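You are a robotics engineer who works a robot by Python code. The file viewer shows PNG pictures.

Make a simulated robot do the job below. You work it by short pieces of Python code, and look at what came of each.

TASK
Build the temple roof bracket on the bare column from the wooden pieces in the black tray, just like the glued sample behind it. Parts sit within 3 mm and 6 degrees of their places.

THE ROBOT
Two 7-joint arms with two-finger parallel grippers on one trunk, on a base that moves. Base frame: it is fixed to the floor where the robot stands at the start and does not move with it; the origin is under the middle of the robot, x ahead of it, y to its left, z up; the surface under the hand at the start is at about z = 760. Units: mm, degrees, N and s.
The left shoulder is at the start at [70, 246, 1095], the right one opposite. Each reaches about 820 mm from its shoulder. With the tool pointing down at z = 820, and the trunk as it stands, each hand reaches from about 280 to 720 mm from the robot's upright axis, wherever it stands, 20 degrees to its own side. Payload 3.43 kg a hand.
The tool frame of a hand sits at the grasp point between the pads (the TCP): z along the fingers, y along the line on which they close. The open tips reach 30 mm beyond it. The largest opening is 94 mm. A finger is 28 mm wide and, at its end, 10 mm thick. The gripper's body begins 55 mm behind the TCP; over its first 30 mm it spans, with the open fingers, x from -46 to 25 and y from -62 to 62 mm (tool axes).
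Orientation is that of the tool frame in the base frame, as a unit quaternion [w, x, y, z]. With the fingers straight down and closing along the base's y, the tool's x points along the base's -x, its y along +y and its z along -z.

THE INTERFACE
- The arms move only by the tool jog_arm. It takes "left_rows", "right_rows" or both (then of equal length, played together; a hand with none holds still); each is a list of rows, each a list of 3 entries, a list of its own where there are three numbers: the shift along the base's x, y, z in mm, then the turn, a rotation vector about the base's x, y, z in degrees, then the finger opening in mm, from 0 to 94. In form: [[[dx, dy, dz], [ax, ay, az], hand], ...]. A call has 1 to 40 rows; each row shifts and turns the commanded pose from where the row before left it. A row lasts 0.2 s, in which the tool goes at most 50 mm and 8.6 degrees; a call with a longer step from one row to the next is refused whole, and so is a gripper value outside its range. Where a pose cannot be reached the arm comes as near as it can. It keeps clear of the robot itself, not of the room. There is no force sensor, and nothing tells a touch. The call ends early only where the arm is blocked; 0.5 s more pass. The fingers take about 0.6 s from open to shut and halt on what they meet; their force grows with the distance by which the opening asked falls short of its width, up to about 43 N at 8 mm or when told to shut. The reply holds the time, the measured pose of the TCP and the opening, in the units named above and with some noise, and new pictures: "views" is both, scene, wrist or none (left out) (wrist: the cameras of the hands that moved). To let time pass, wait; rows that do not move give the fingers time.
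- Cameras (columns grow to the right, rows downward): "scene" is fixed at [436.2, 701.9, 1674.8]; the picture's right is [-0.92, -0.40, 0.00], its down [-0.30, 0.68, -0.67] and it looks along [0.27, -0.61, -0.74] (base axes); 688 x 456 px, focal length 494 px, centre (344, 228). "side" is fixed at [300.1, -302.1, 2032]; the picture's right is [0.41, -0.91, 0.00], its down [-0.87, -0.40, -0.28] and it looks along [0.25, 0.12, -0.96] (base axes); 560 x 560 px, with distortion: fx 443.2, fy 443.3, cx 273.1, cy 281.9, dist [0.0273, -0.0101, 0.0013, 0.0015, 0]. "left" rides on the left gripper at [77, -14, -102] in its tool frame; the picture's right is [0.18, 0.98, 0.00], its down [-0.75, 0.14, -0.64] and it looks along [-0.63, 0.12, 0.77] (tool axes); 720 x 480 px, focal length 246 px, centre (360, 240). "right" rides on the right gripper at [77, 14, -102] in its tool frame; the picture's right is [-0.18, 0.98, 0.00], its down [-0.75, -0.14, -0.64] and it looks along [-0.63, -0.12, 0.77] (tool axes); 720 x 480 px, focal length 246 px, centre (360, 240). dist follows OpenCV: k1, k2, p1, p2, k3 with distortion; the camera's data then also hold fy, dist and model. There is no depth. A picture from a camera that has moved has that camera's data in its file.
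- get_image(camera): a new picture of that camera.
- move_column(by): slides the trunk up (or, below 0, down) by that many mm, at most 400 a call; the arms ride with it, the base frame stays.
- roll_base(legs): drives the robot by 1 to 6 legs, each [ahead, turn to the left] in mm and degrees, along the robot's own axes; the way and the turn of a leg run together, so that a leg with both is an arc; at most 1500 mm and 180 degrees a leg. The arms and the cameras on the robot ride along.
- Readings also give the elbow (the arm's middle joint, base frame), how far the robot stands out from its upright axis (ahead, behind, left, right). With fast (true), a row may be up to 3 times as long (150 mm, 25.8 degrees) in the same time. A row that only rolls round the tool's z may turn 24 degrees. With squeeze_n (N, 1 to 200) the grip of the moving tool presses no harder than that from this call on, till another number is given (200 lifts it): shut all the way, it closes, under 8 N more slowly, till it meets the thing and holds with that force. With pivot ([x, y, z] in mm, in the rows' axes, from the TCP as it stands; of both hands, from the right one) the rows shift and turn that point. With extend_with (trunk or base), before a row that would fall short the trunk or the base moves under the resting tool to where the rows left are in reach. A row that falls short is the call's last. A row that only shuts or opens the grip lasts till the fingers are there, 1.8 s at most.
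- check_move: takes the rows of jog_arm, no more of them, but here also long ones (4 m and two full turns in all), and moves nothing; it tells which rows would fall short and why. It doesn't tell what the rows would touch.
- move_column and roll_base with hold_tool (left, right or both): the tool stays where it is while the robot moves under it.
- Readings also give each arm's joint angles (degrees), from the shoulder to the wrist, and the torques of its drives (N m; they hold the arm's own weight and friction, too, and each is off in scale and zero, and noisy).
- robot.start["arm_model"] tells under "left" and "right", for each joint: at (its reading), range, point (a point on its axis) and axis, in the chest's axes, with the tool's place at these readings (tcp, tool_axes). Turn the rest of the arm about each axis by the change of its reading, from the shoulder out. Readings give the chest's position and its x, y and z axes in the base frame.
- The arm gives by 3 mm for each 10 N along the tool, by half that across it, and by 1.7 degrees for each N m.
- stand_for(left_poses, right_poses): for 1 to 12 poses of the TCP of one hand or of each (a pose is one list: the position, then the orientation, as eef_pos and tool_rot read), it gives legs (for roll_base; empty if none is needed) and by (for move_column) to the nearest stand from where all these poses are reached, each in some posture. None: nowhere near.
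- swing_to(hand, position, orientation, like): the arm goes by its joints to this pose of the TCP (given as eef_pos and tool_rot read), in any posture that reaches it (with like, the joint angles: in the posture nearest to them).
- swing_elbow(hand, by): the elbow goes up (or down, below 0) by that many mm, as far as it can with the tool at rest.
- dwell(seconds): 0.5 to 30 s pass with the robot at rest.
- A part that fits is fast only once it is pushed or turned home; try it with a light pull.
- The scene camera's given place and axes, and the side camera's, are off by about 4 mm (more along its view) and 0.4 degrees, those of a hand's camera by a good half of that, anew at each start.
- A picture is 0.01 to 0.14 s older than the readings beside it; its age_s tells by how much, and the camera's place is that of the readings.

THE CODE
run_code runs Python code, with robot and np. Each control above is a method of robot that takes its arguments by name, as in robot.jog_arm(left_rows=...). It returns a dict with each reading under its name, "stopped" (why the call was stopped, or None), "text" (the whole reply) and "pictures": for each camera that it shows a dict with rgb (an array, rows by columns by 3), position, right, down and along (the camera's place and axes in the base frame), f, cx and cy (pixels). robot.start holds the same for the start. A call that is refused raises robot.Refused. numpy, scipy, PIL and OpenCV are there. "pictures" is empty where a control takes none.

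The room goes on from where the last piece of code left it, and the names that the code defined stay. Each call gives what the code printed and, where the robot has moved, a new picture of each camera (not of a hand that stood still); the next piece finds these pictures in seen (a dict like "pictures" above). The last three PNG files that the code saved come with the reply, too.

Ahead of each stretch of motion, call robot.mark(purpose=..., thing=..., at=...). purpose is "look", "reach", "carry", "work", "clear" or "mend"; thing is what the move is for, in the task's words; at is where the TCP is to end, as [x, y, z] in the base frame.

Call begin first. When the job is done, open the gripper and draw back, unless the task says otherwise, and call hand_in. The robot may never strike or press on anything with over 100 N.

Request:
begin()

```text
The code runs in /workdir/runs/start0.
time_s: 0.0
left_eef_pos: [354.9, 52.3, 1102.8]
left_tool_rot: [0.001, -0.001, 1.0, 0.0]
left_width: 93.9
left_joint angles: [141.9, 30.3, 73.2, 112.5, 102.5, 103.6, -138.8]
left_joint torques: [12.05, 0.71, 6.15, -4.1, 0.02, 0.09, -0.02]
left_elbow: [240.1, 368.2, 1299.3]
right_eef_pos: [422.5, -329.5, 1037.4]
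right_tool_rot: [0.001, 0.0, 1.0, 0.0]
right_width: 94.0
right_joint angles: [169.6, -12.2, -20.8, 115.4, 36.9, -70.6, -8.3]
right_joint torques: [7.89, 0.19, -1.65, -5.62, -0.01, 0.08, -0.12]
right_elbow: [148.1, -196.2, 1371.4]
trunk travel left (down, up): [-675.0, 165.0]
robot x, y, heading: [-1.6, 2.7, 0.1]
stands out: [472.0, 272.0, 436.0, 391.0]
chest position: [0.2, -0.0, 1094.8]
chest axes: [[1.0, 0.0, -0.0001], [0.0, 1.0, 0.0], [0.0001, 0.0, 1.0]]
at 0 s; pictures: scene, right, left, side
```

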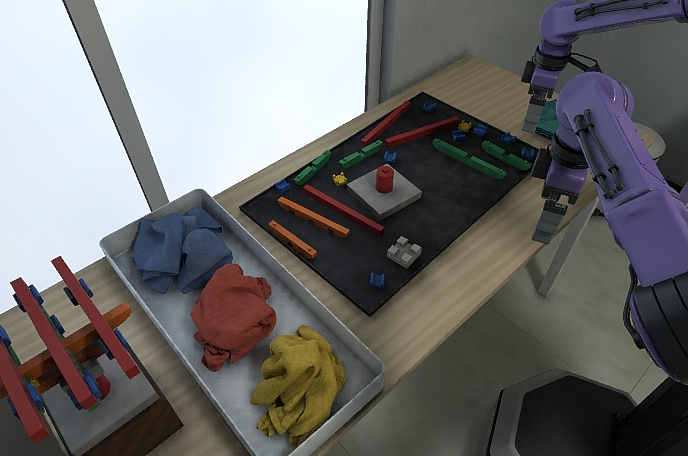

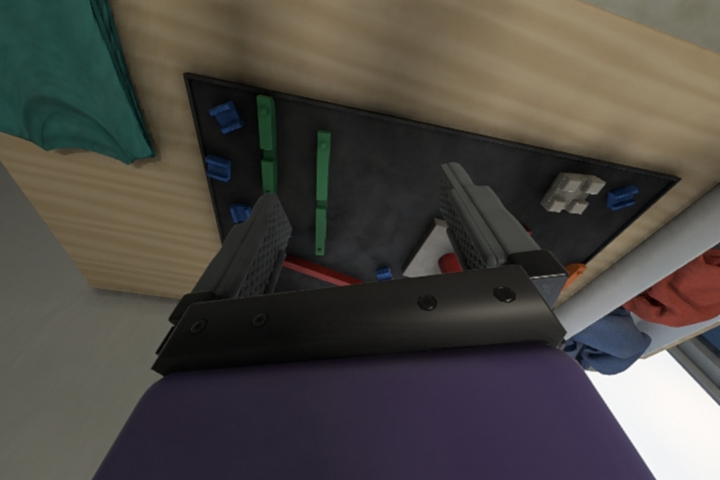

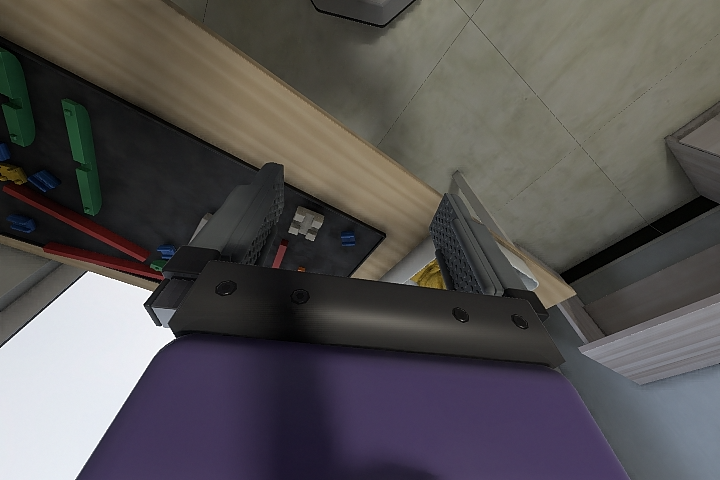

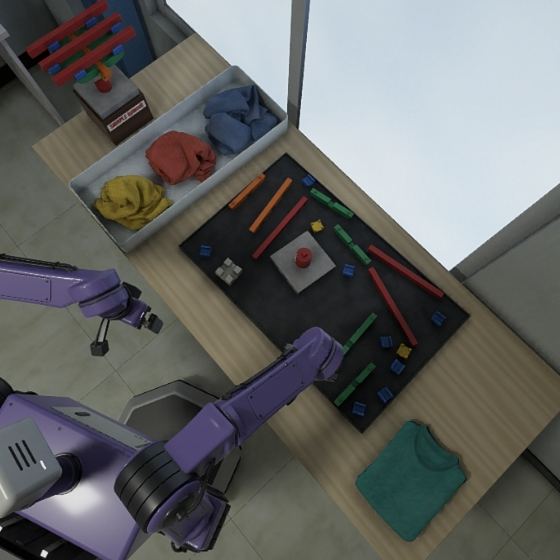

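```python
import cv2, os
from PIL import Image
print(os.getcwd(), os.listdir('.'))
print(robot.start.keys())
for k,v in robot.start['pictures'].items():
    print(k,{a:(b if a!='rgb' else b.shape) for a,b in v.items()})
print(robot.start['arm_model'])
def crop(p,x0,y0,x1,y1,s,name):
    im=p['rgb'][y0:y1,x0:x1] if isinstance(p,dict) else p[y0:y1,x0:x1]
    im=cv2.resize(im,None,fx=s,fy=s,interpolation=cv2.INTER_CUBIC)
    Image.fromarray(im).save(name)
P=robot.start['pictures']
crop(P['scene'],0,240,200,456,5,'a.png')
crop(P['side'],10,0,170,150,7,'b.png')
crop(P['side'],170,140,480,440,4,'c.png')
```

```text
/workdir/runs/start0 ['now.json', '.link', '.new', '.mark', '.shown', 'printed.txt', 'pics']
dict_keys(['stopped', 'text', 'time_s', 'left_eef_pos', 'left_tool_rot', 'left_width', 'left_joint angles', 'left_joint torques', 'left_elbow', 'right_eef_pos', 'right_tool_rot', 'right_width', 'right_joint angles', 'right_joint torques', 'right_elbow', 'trunk travel left (down, up)', 'robot x, y, heading', 'stands out', 'chest position', 'chest axes', 'pictures', 'arm_model'])
scene {'position': array([ 436.2,  701.9, 1674.8]), 'right': array([-0.9173, -0.3983,  0.    ]), 'down': array([-0.2961,  0.6819, -0.6688]), 'along': array([ 0.2664, -0.6134, -0.7435]), 'f': 494.5, 'cx': 344.0, 'cy': 228.0, 'age_s': 0.067, 'rgb': (456, 688, 3)}
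right {'position': array([ 344.5, -315.5, 1140.2]), 'right': array([ 1.829e-01,  9.831e-01, -1.000e-04]), 'down': array([ 0.7535, -0.1401,  0.6423]), 'along': array([ 0.6314, -0.1175, -0.7664]), 'f': 246.5, 'cx': 360.0, 'cy': 240.0, 'age_s': 0.03, 'rgb': (480, 720, 3)}
left {'position': array([ 278.3,   38.5, 1205.4]), 'right': array([-1.860e-01,  9.826e-01, -2.000e-04]), 'down': array([0.7524, 0.1424, 0.6432]), 'along': array([ 0.632 ,  0.1195, -0.7657]), 'f': 246.5, 'cx': 360.0, 'cy': 240.0, 'age_s': 0.038, 'rgb': (480, 720, 3)}
side {'position': array([ 300.1, -302.1, 2032. ]), 'right': array([ 0.4137, -0.9104,  0.    ]), 'down': array([-0.8742, -0.3973, -0.279 ]), 'along': array([ 0.254 ,  0.1154, -0.9603]), 'f': 443.2, 'cx': 273.1, 'cy': 281.9, 'fy': 443.3, 'dist': array([ 0.0273, -0.0101,  0.0013,  0.0015,  0.    ]), 'model': 'radial', 'age_s': 0.052, 'rgb': (560, 560, 3)}
{'left': {'at': [141.87, 30.31, 73.17, 112.47, 102.46, 103.57, -138.76], 'range': [[-66.0, 170.0], [-23.0, 147.0], [-147.0, 147.0], [2.0, 144.0], [-164.0, 164.0], [-164.0, 164.0], [-172.0, 172.0]], 'point': [[69.9, 177.1, 0.1], [69.9, 246.3, 0.1], [116.2, 290.1, 59.1], [239.8, 367.9, 202.7], [290.6, 270.0, 215.7], [354.8, 52.5, 199.0], [354.9, 52.5, 144.0]], 'axis': [[0.0, -1.0, 0.0], [-0.7867, 0.0, 0.6173], [-0.5329, -0.5047, -0.6791], [0.6628, 0.25, -0.7059], [-0.2824, 0.9565, 0.0736], [0.569, 0.6524, 0.5007], [-0.0012, 0.0003, 1.0]], 'slides': [False, False, False, False, False, False, False], 'tcp': [355.0, 52.4, 9.0], 'tool_axes': [[-1.0, -0.0019, -0.0012], [-0.0019, 1.0, -0.0003], [0.0012, -0.0003, -1.0]]}, 'right': {'at': [169.6, -12.2, -20.8, 115.44, 36.86, -70.63, -8.29], 'range': [[-66.0, 170.0], [-23.0, 147.0], [-147.0, 147.0], [2.0, 144.0], [-164.0, 164.0], [-164.0, 164.0], [-172.0, 172.0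]], 'point': [[69.9, -177.0, 0.1], [69.9, -246.3, 0.1], [85.2, -227.9, 83.6], [148.6, -195.4, 275.6], [247.3, -237.4, 246.8], [421.7, -329.3, 133.4], [421.7, -329.3, 78.4]], 'axis': [[0.0, -1.0, 0.0], [0.9836, 0.0, -0.1804], [0.1763, 0.2113, 0.9614], [0.3136, 0.9137, -0.2584], [0.7668, -0.4042, -0.4987], [-0.1246, -0.8569, -0.5002], [0.0003, 0.0, -1.0]], 'slides': [False, False, False, False, False, False, False], 'tcp': [421.8, -329.3, -56.6], 'tool_axes': [[-1.0, 0.0, -0.0003], [0.0, 1.0, 0.0], [0.0003, 0.0, -1.0]]}}
at 0 s; pictures: a.png, b.png, c.png
```

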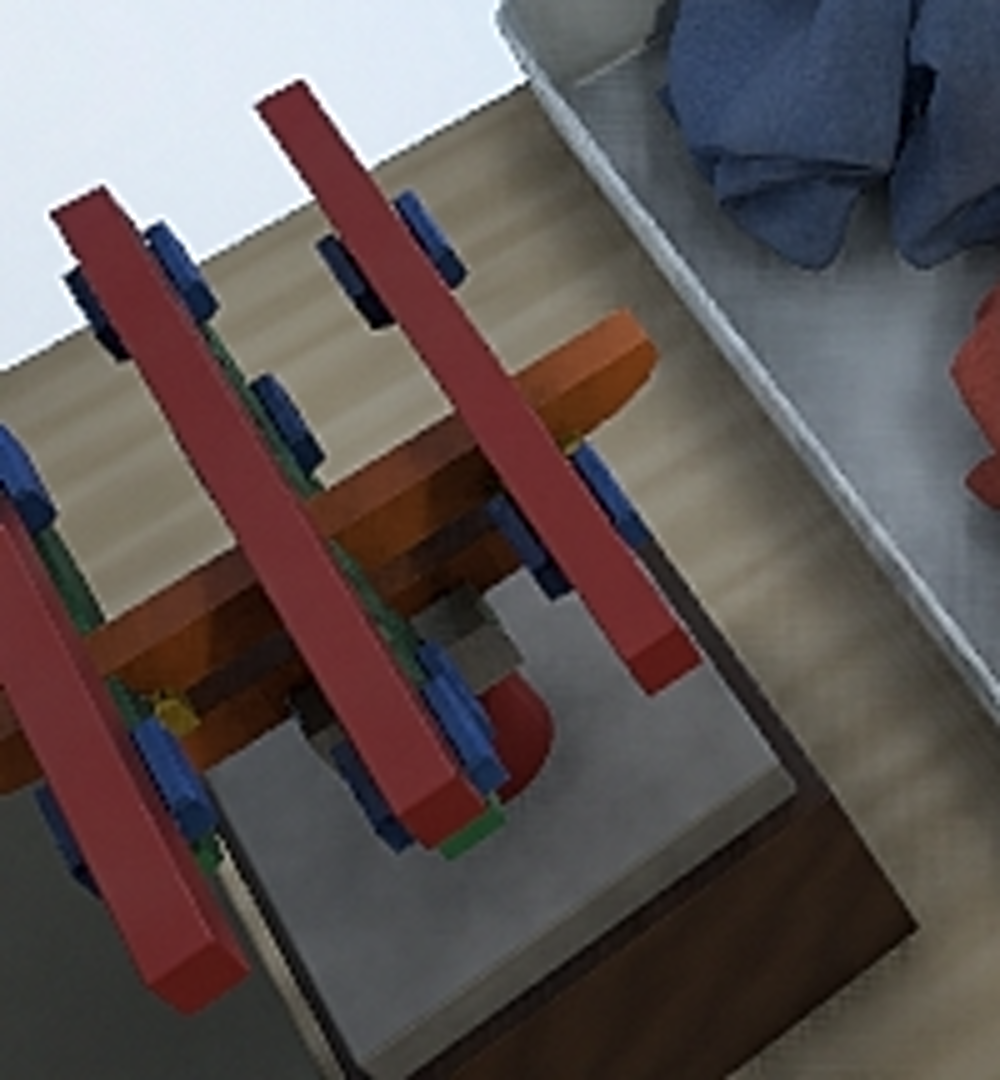

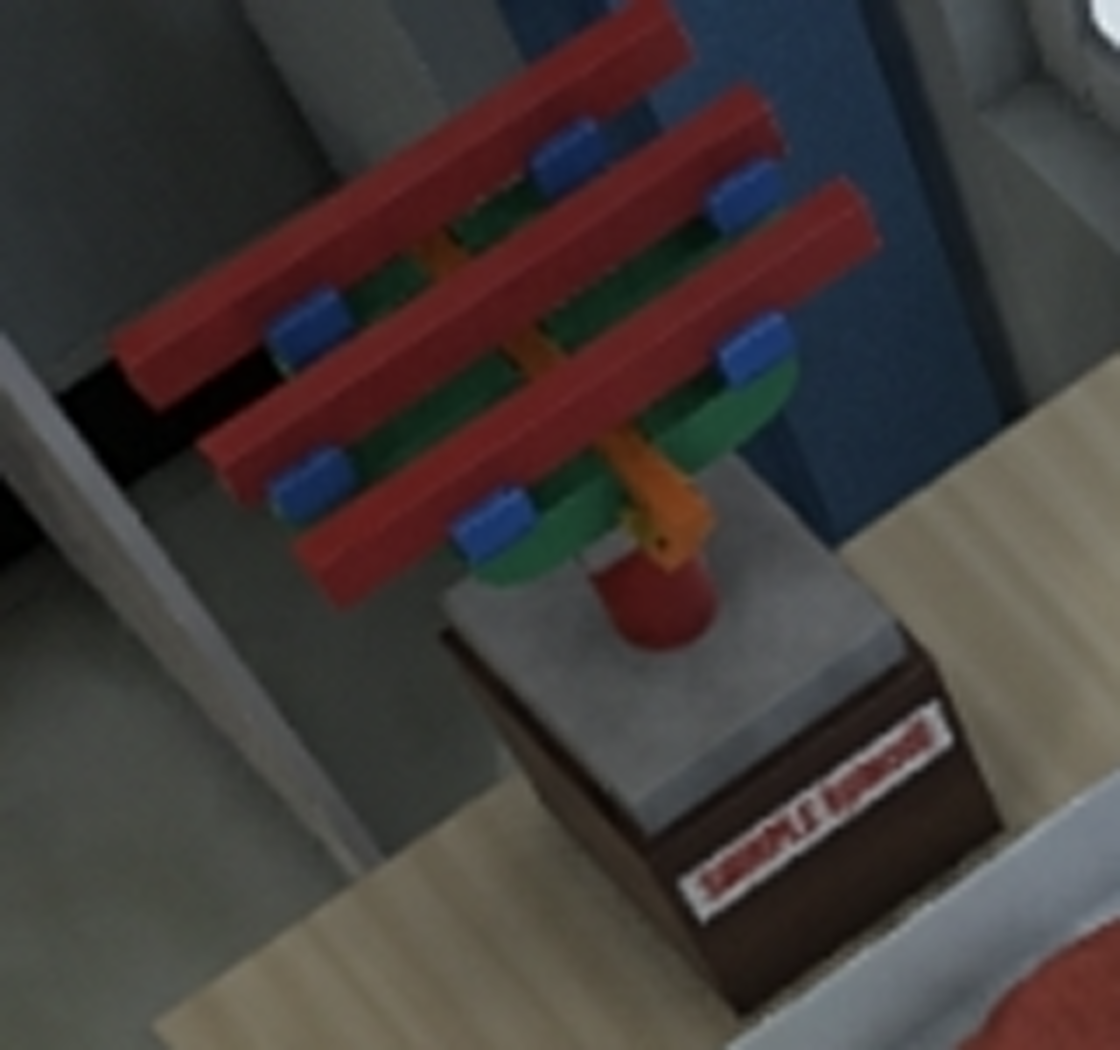

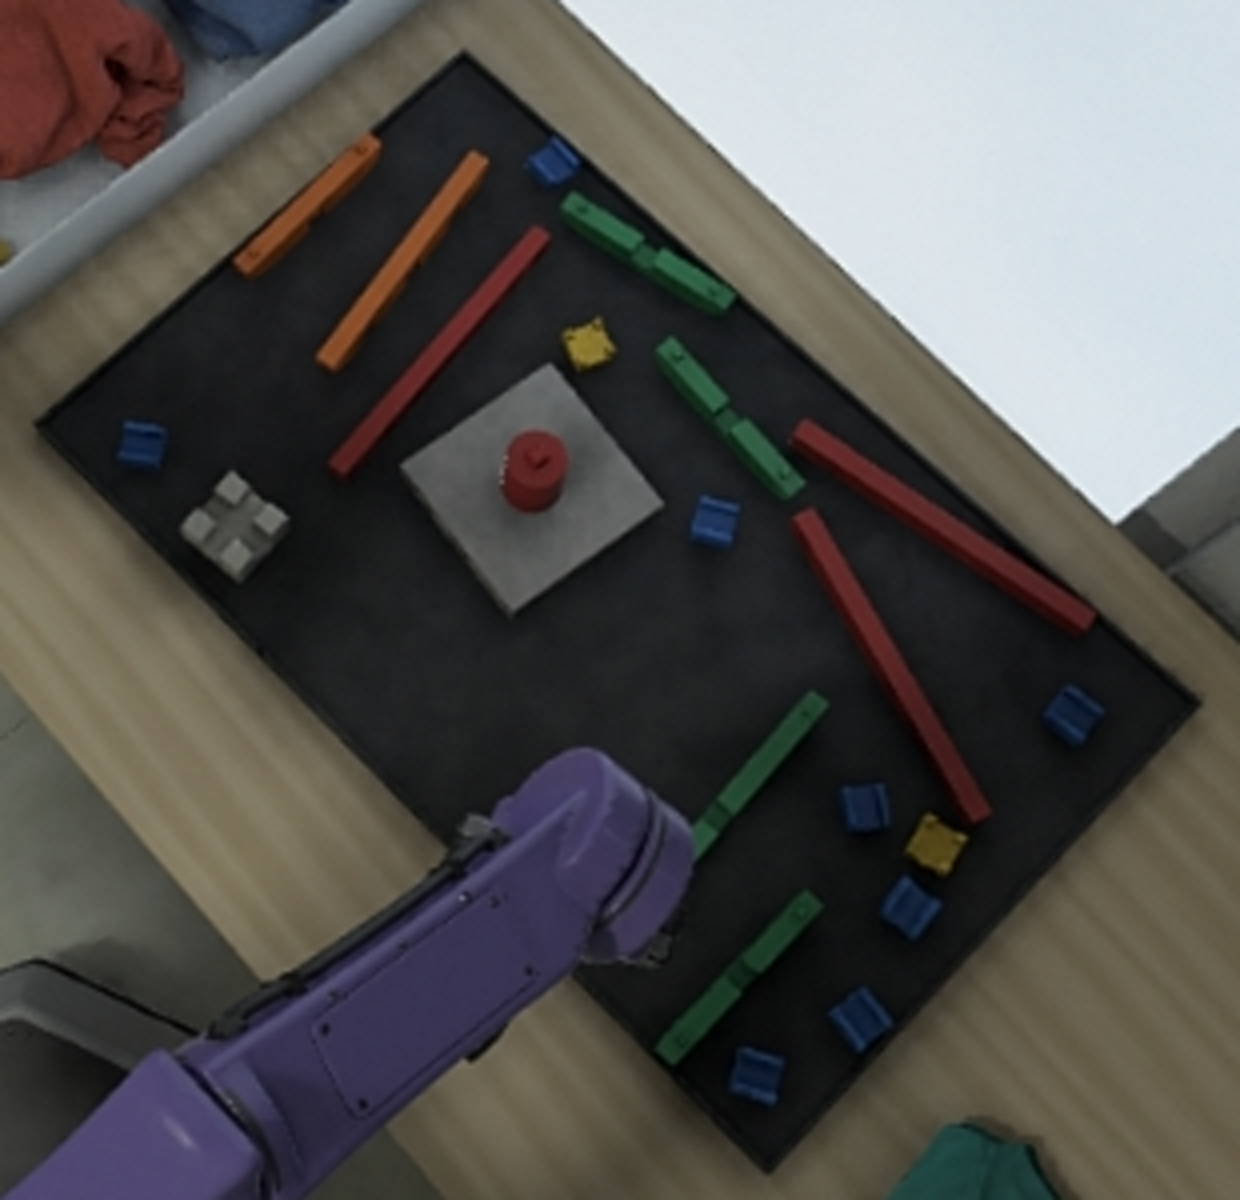

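```python
import time
def avg(cam,n=8):
    acc=None
    for i in range(n):
        r=robot.get_image(camera=cam)
        p=r['pictures'][cam]
        acc=p['rgb'].astype(np.float32) if acc is None else acc+p['rgb']
    p=dict(p); p['rgbf']=acc/n; p['rgb']=np.clip(acc/n+.5,0,255).astype(np.uint8)
    return p
t=time.time()
A={c:avg(c,10) for c in ['scene','side','left','right']}
print(time.time()-t)
r=robot.get_image(camera='side'); print(r.keys()); print(r['text'])
def gam(im,g=0.6):
    return (255*(im.astype(np.float32)/255)**g).astype(np.uint8)
def crop(p,x0,y0,x1,y1,s,name,g=0.65):
    im=p['rgb'] if isinstance(p,dict) else p
    im=im[y0:y1,x0:x1]
    im=cv2.resize(im,None,fx=s,fy=s,interpolation=cv2.INTER_CUBIC)
    Image.fromarray(gam(im,g)).save(name)
crop(A['scene'],230,130,430,320,6,'a.png')
crop(A['scene'],350,80,550,220,7,'b.png')
crop(A['right'],170,60,420,300,5,'c.png')
```

```text
25.110830068588257
dict_keys(['stopped', 'text', 'taken', 'pictures'])
taken
at 0 s; pictures: a.png, b.png, c.png
```

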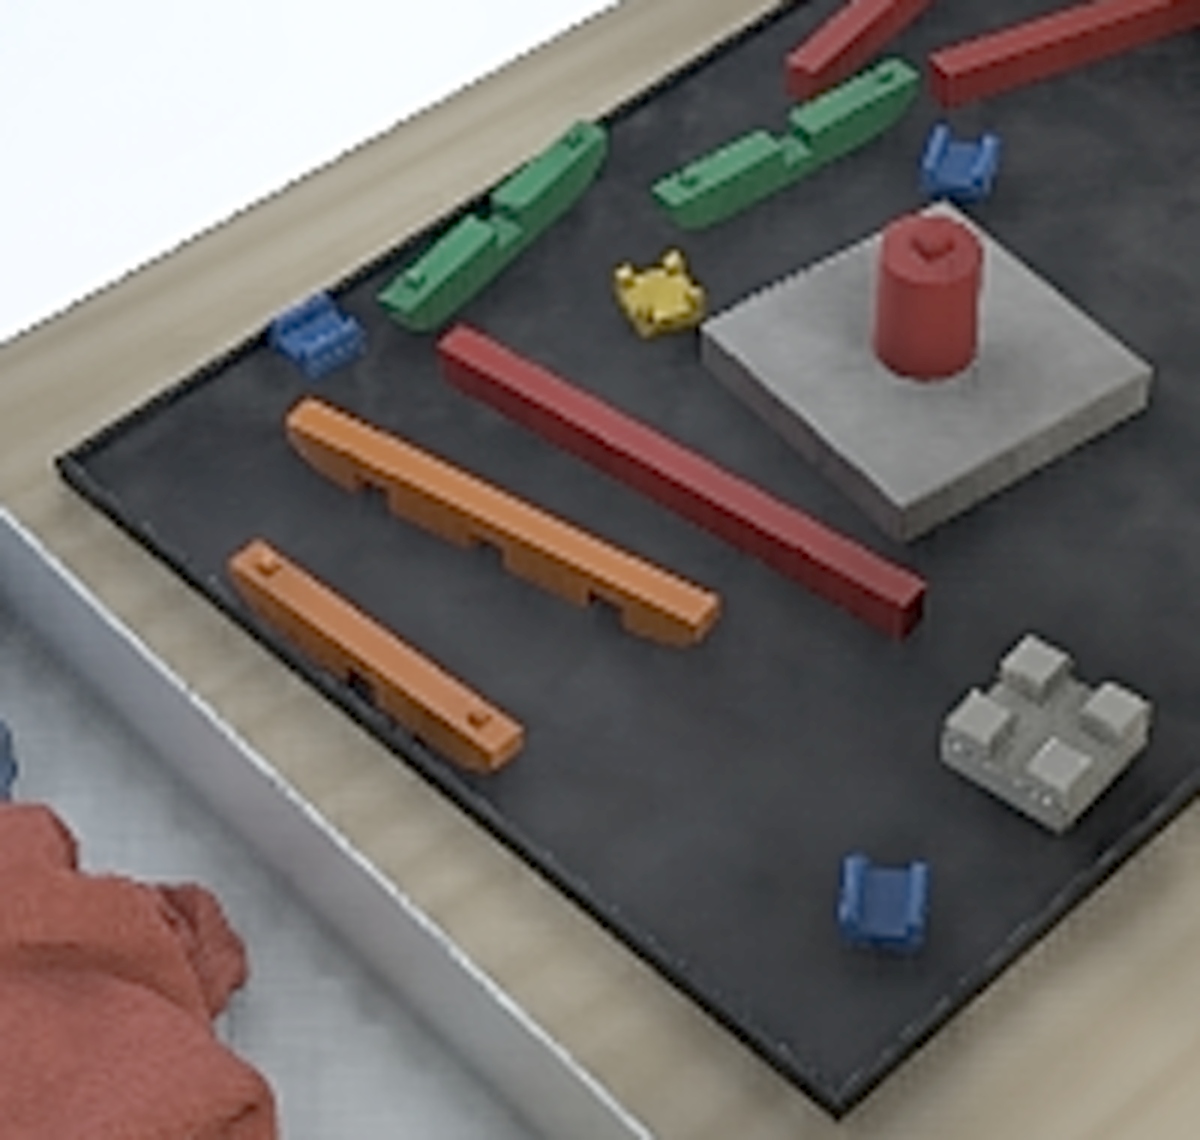

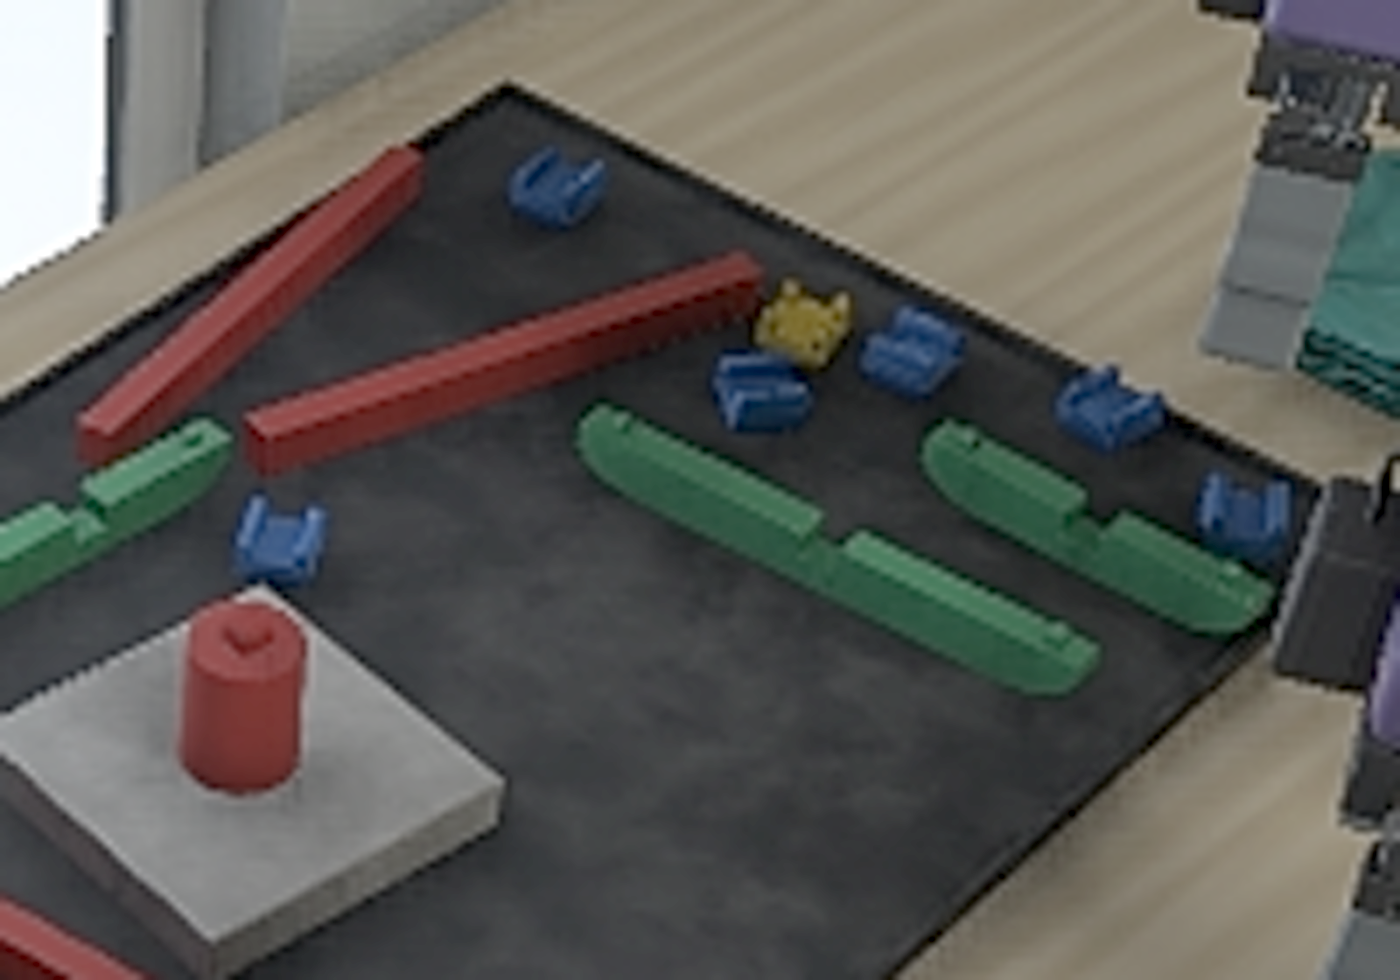

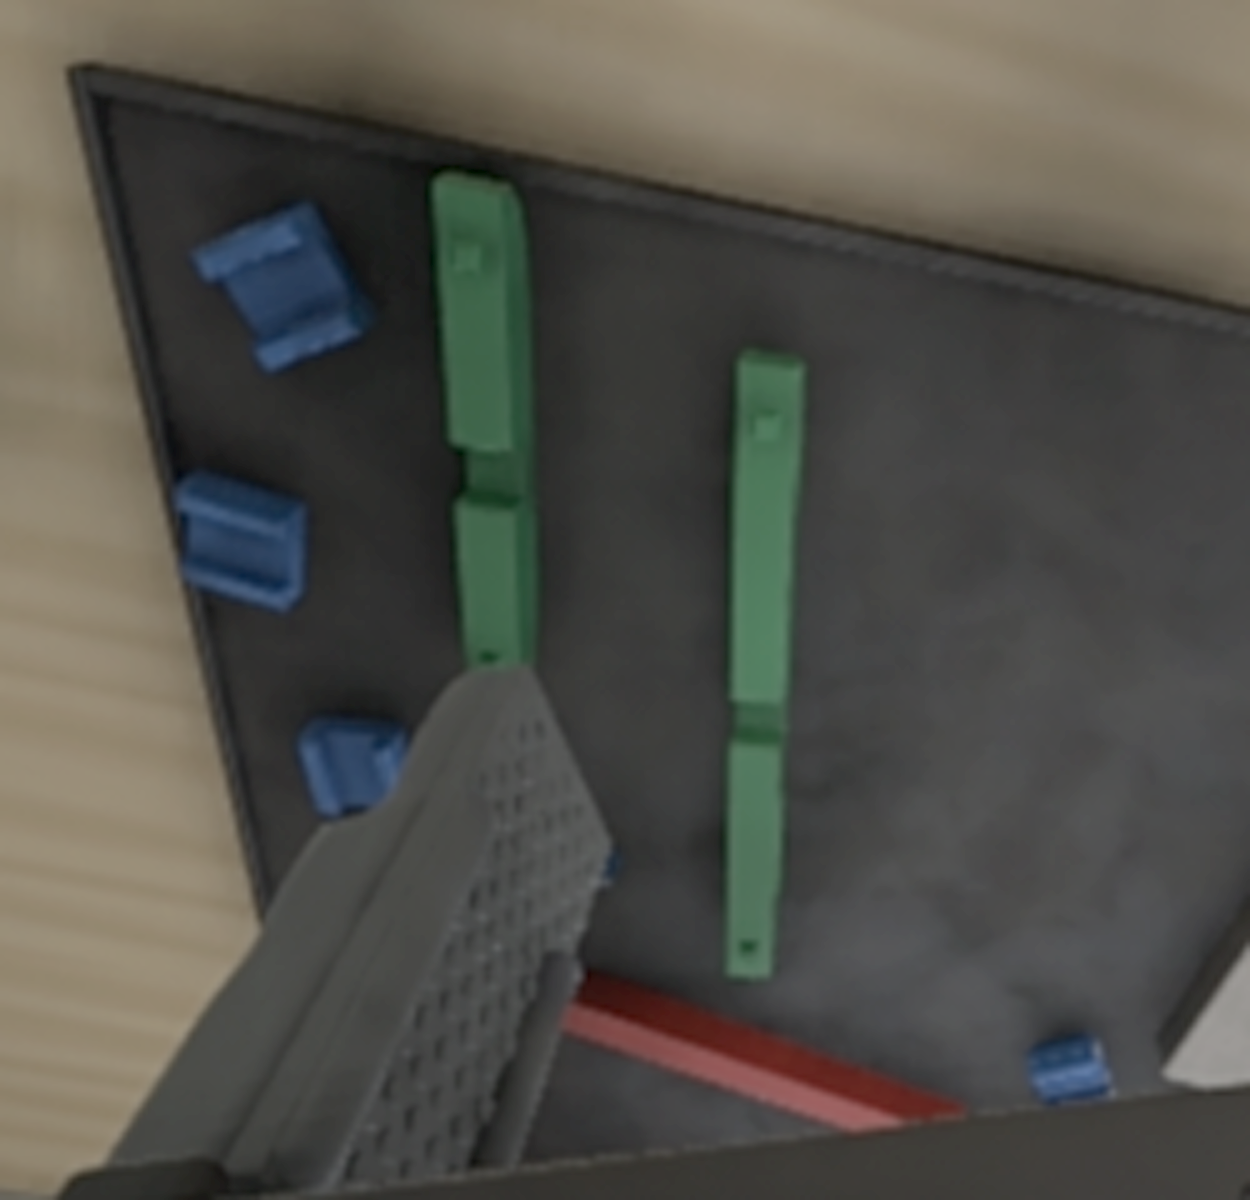

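```python
crop(A['right'],500,150,700,300,7,'a.png')
crop(A['left'],0,30,400,290,3.5,'b.png')
crop(A['side'],190,165,370,300,8,'c.png')
```

```text
at 0 s; pictures: a.png, b.png, c.png
```

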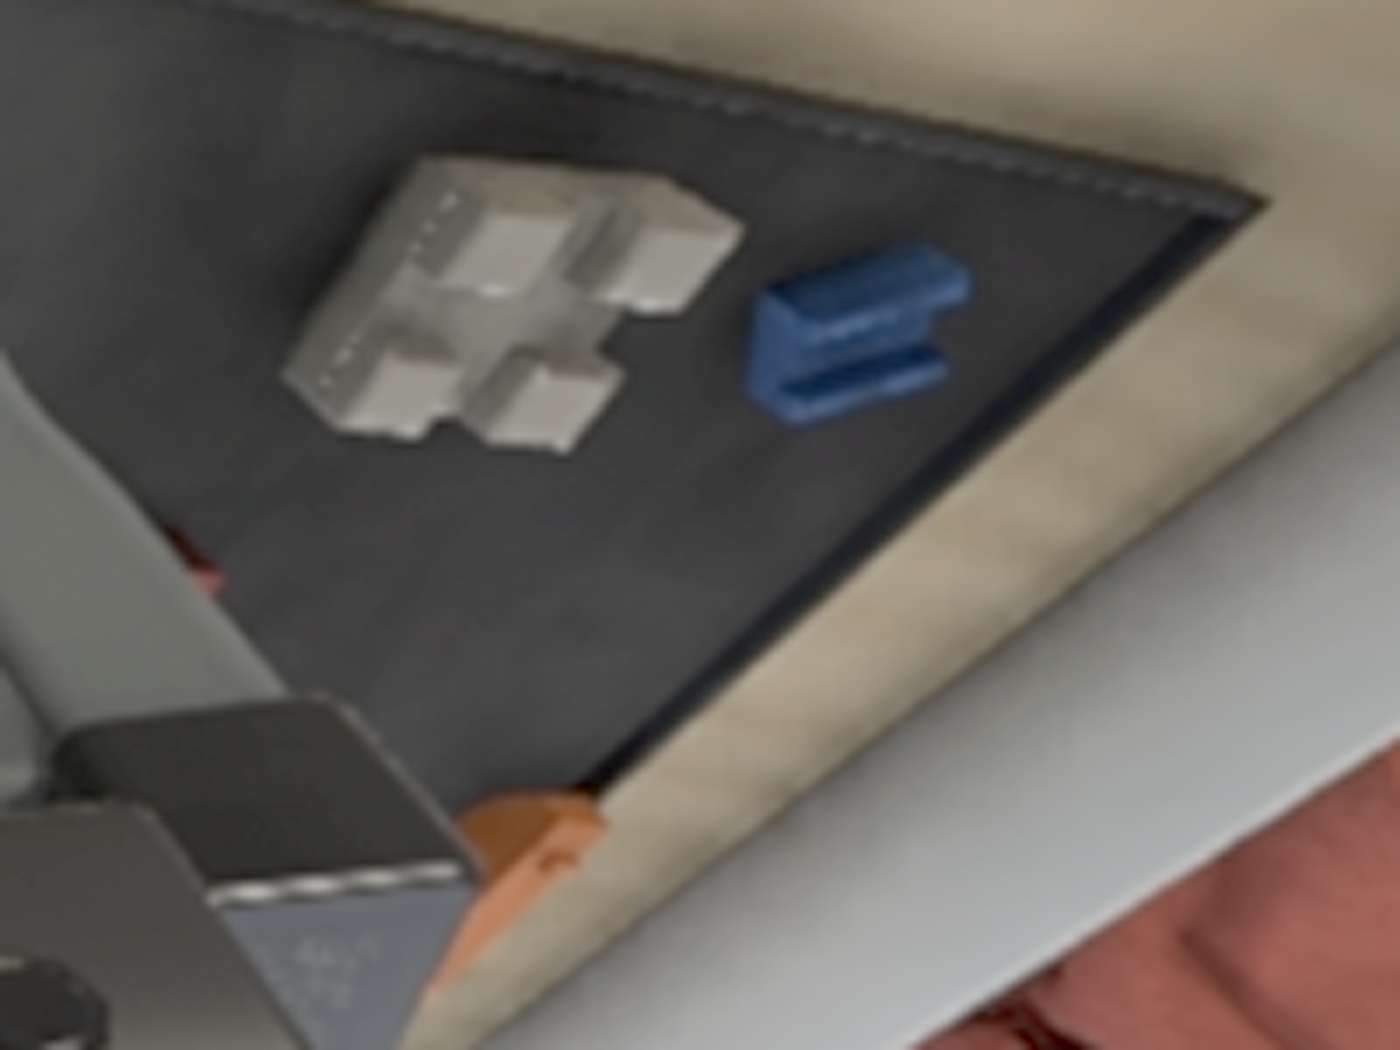

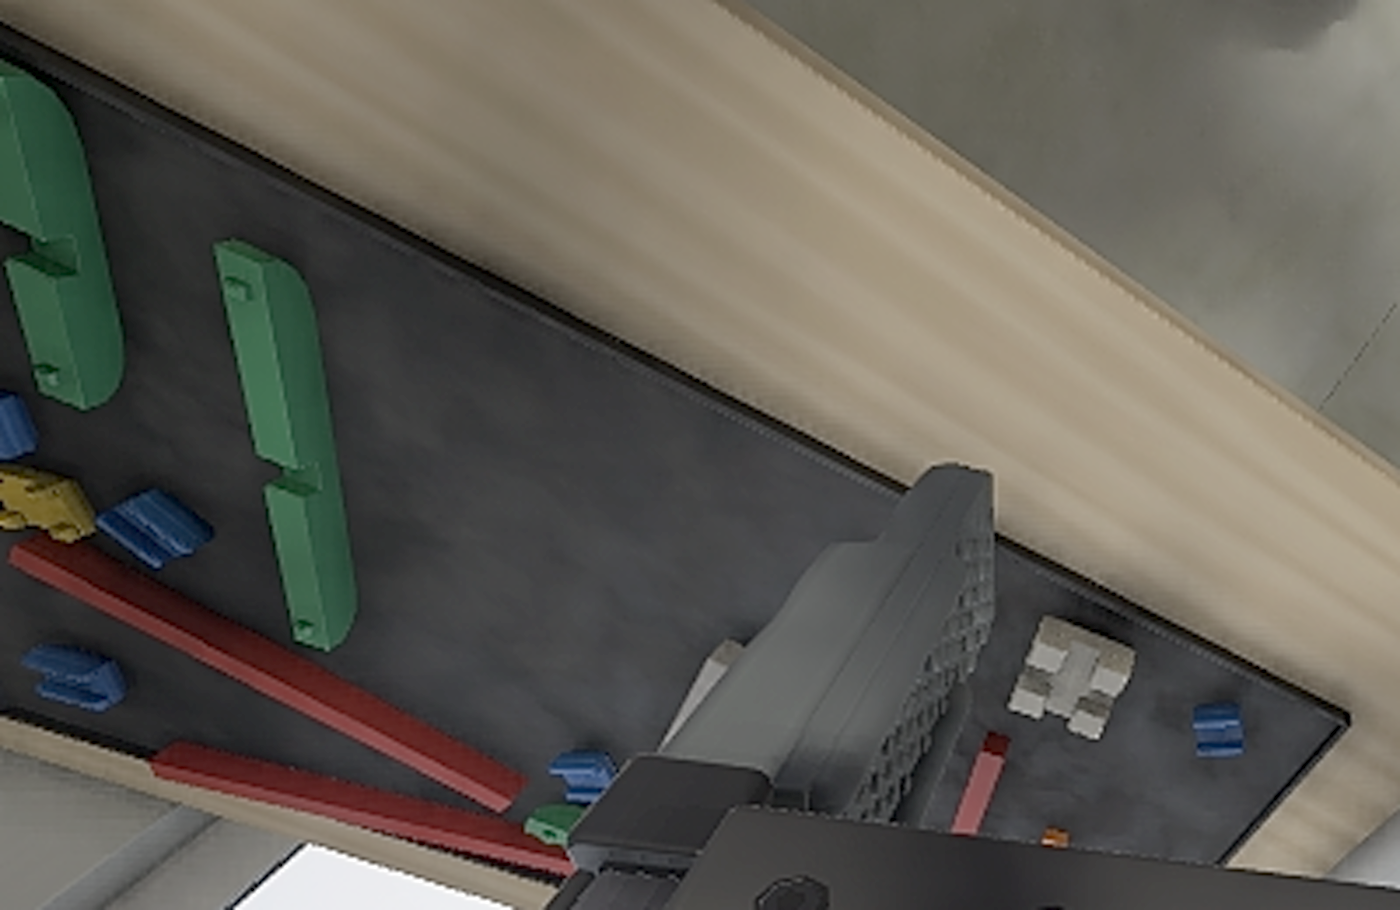

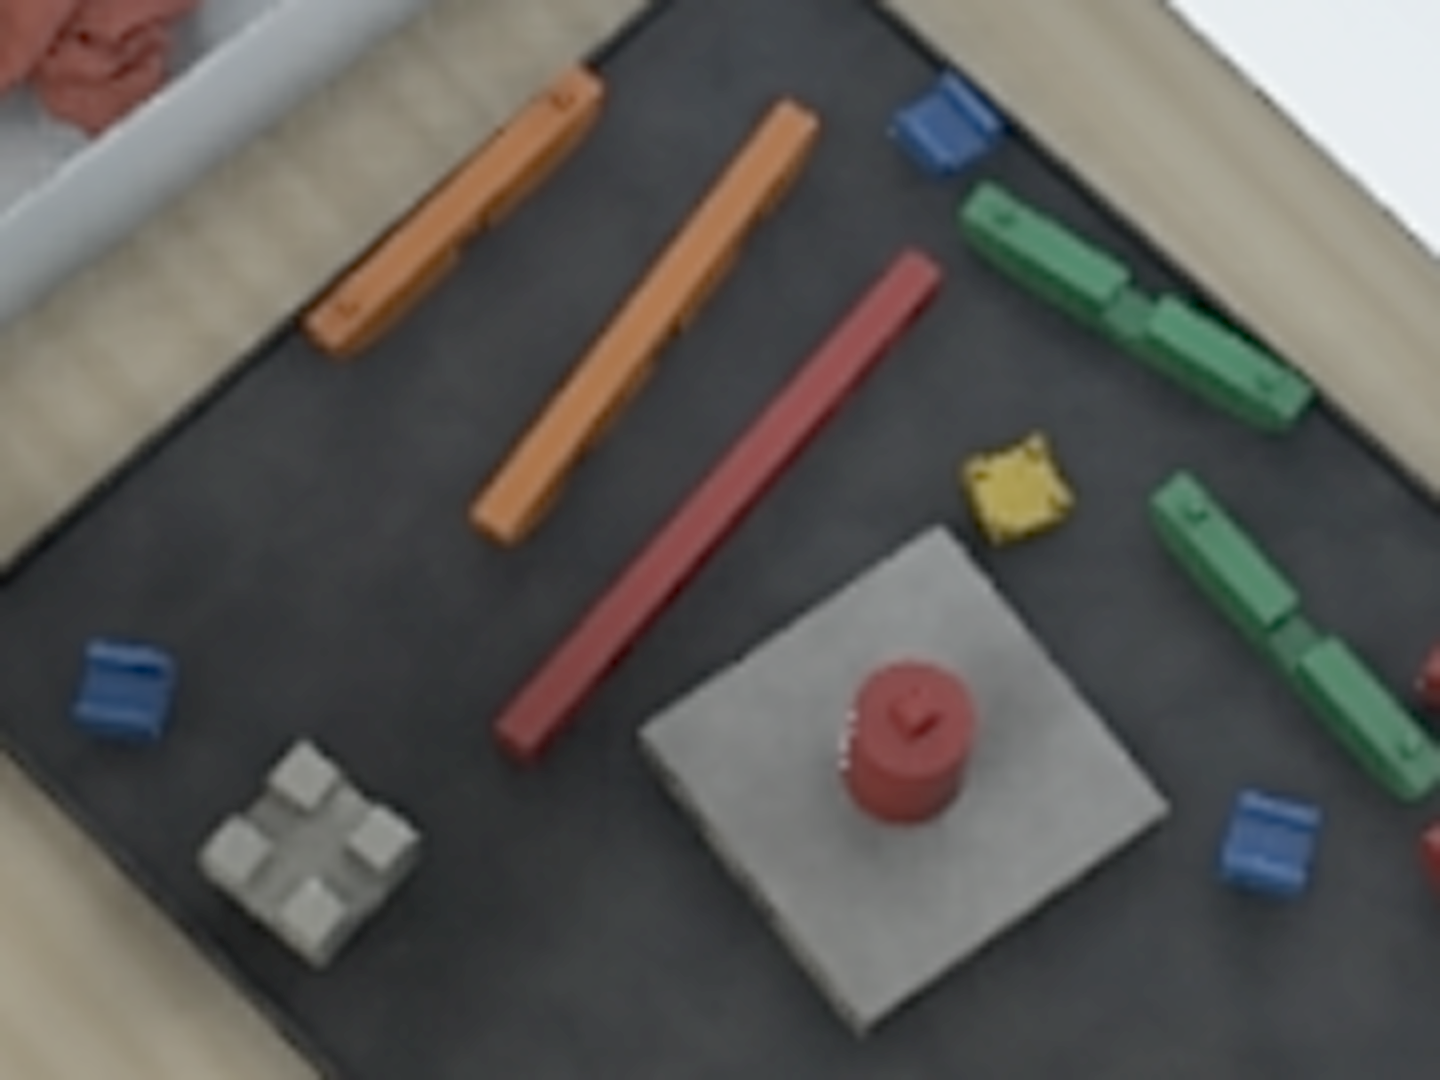

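```python
crop(A['scene'],0,245,150,456,7,'a.png',0.55)
crop(A['side'],15,0,155,125,10,'b.png',0.55)
crop(A['side'],320,235,475,435,7,'c.png')
```

```text
at 0 s; pictures: a.png, b.png, c.png
```

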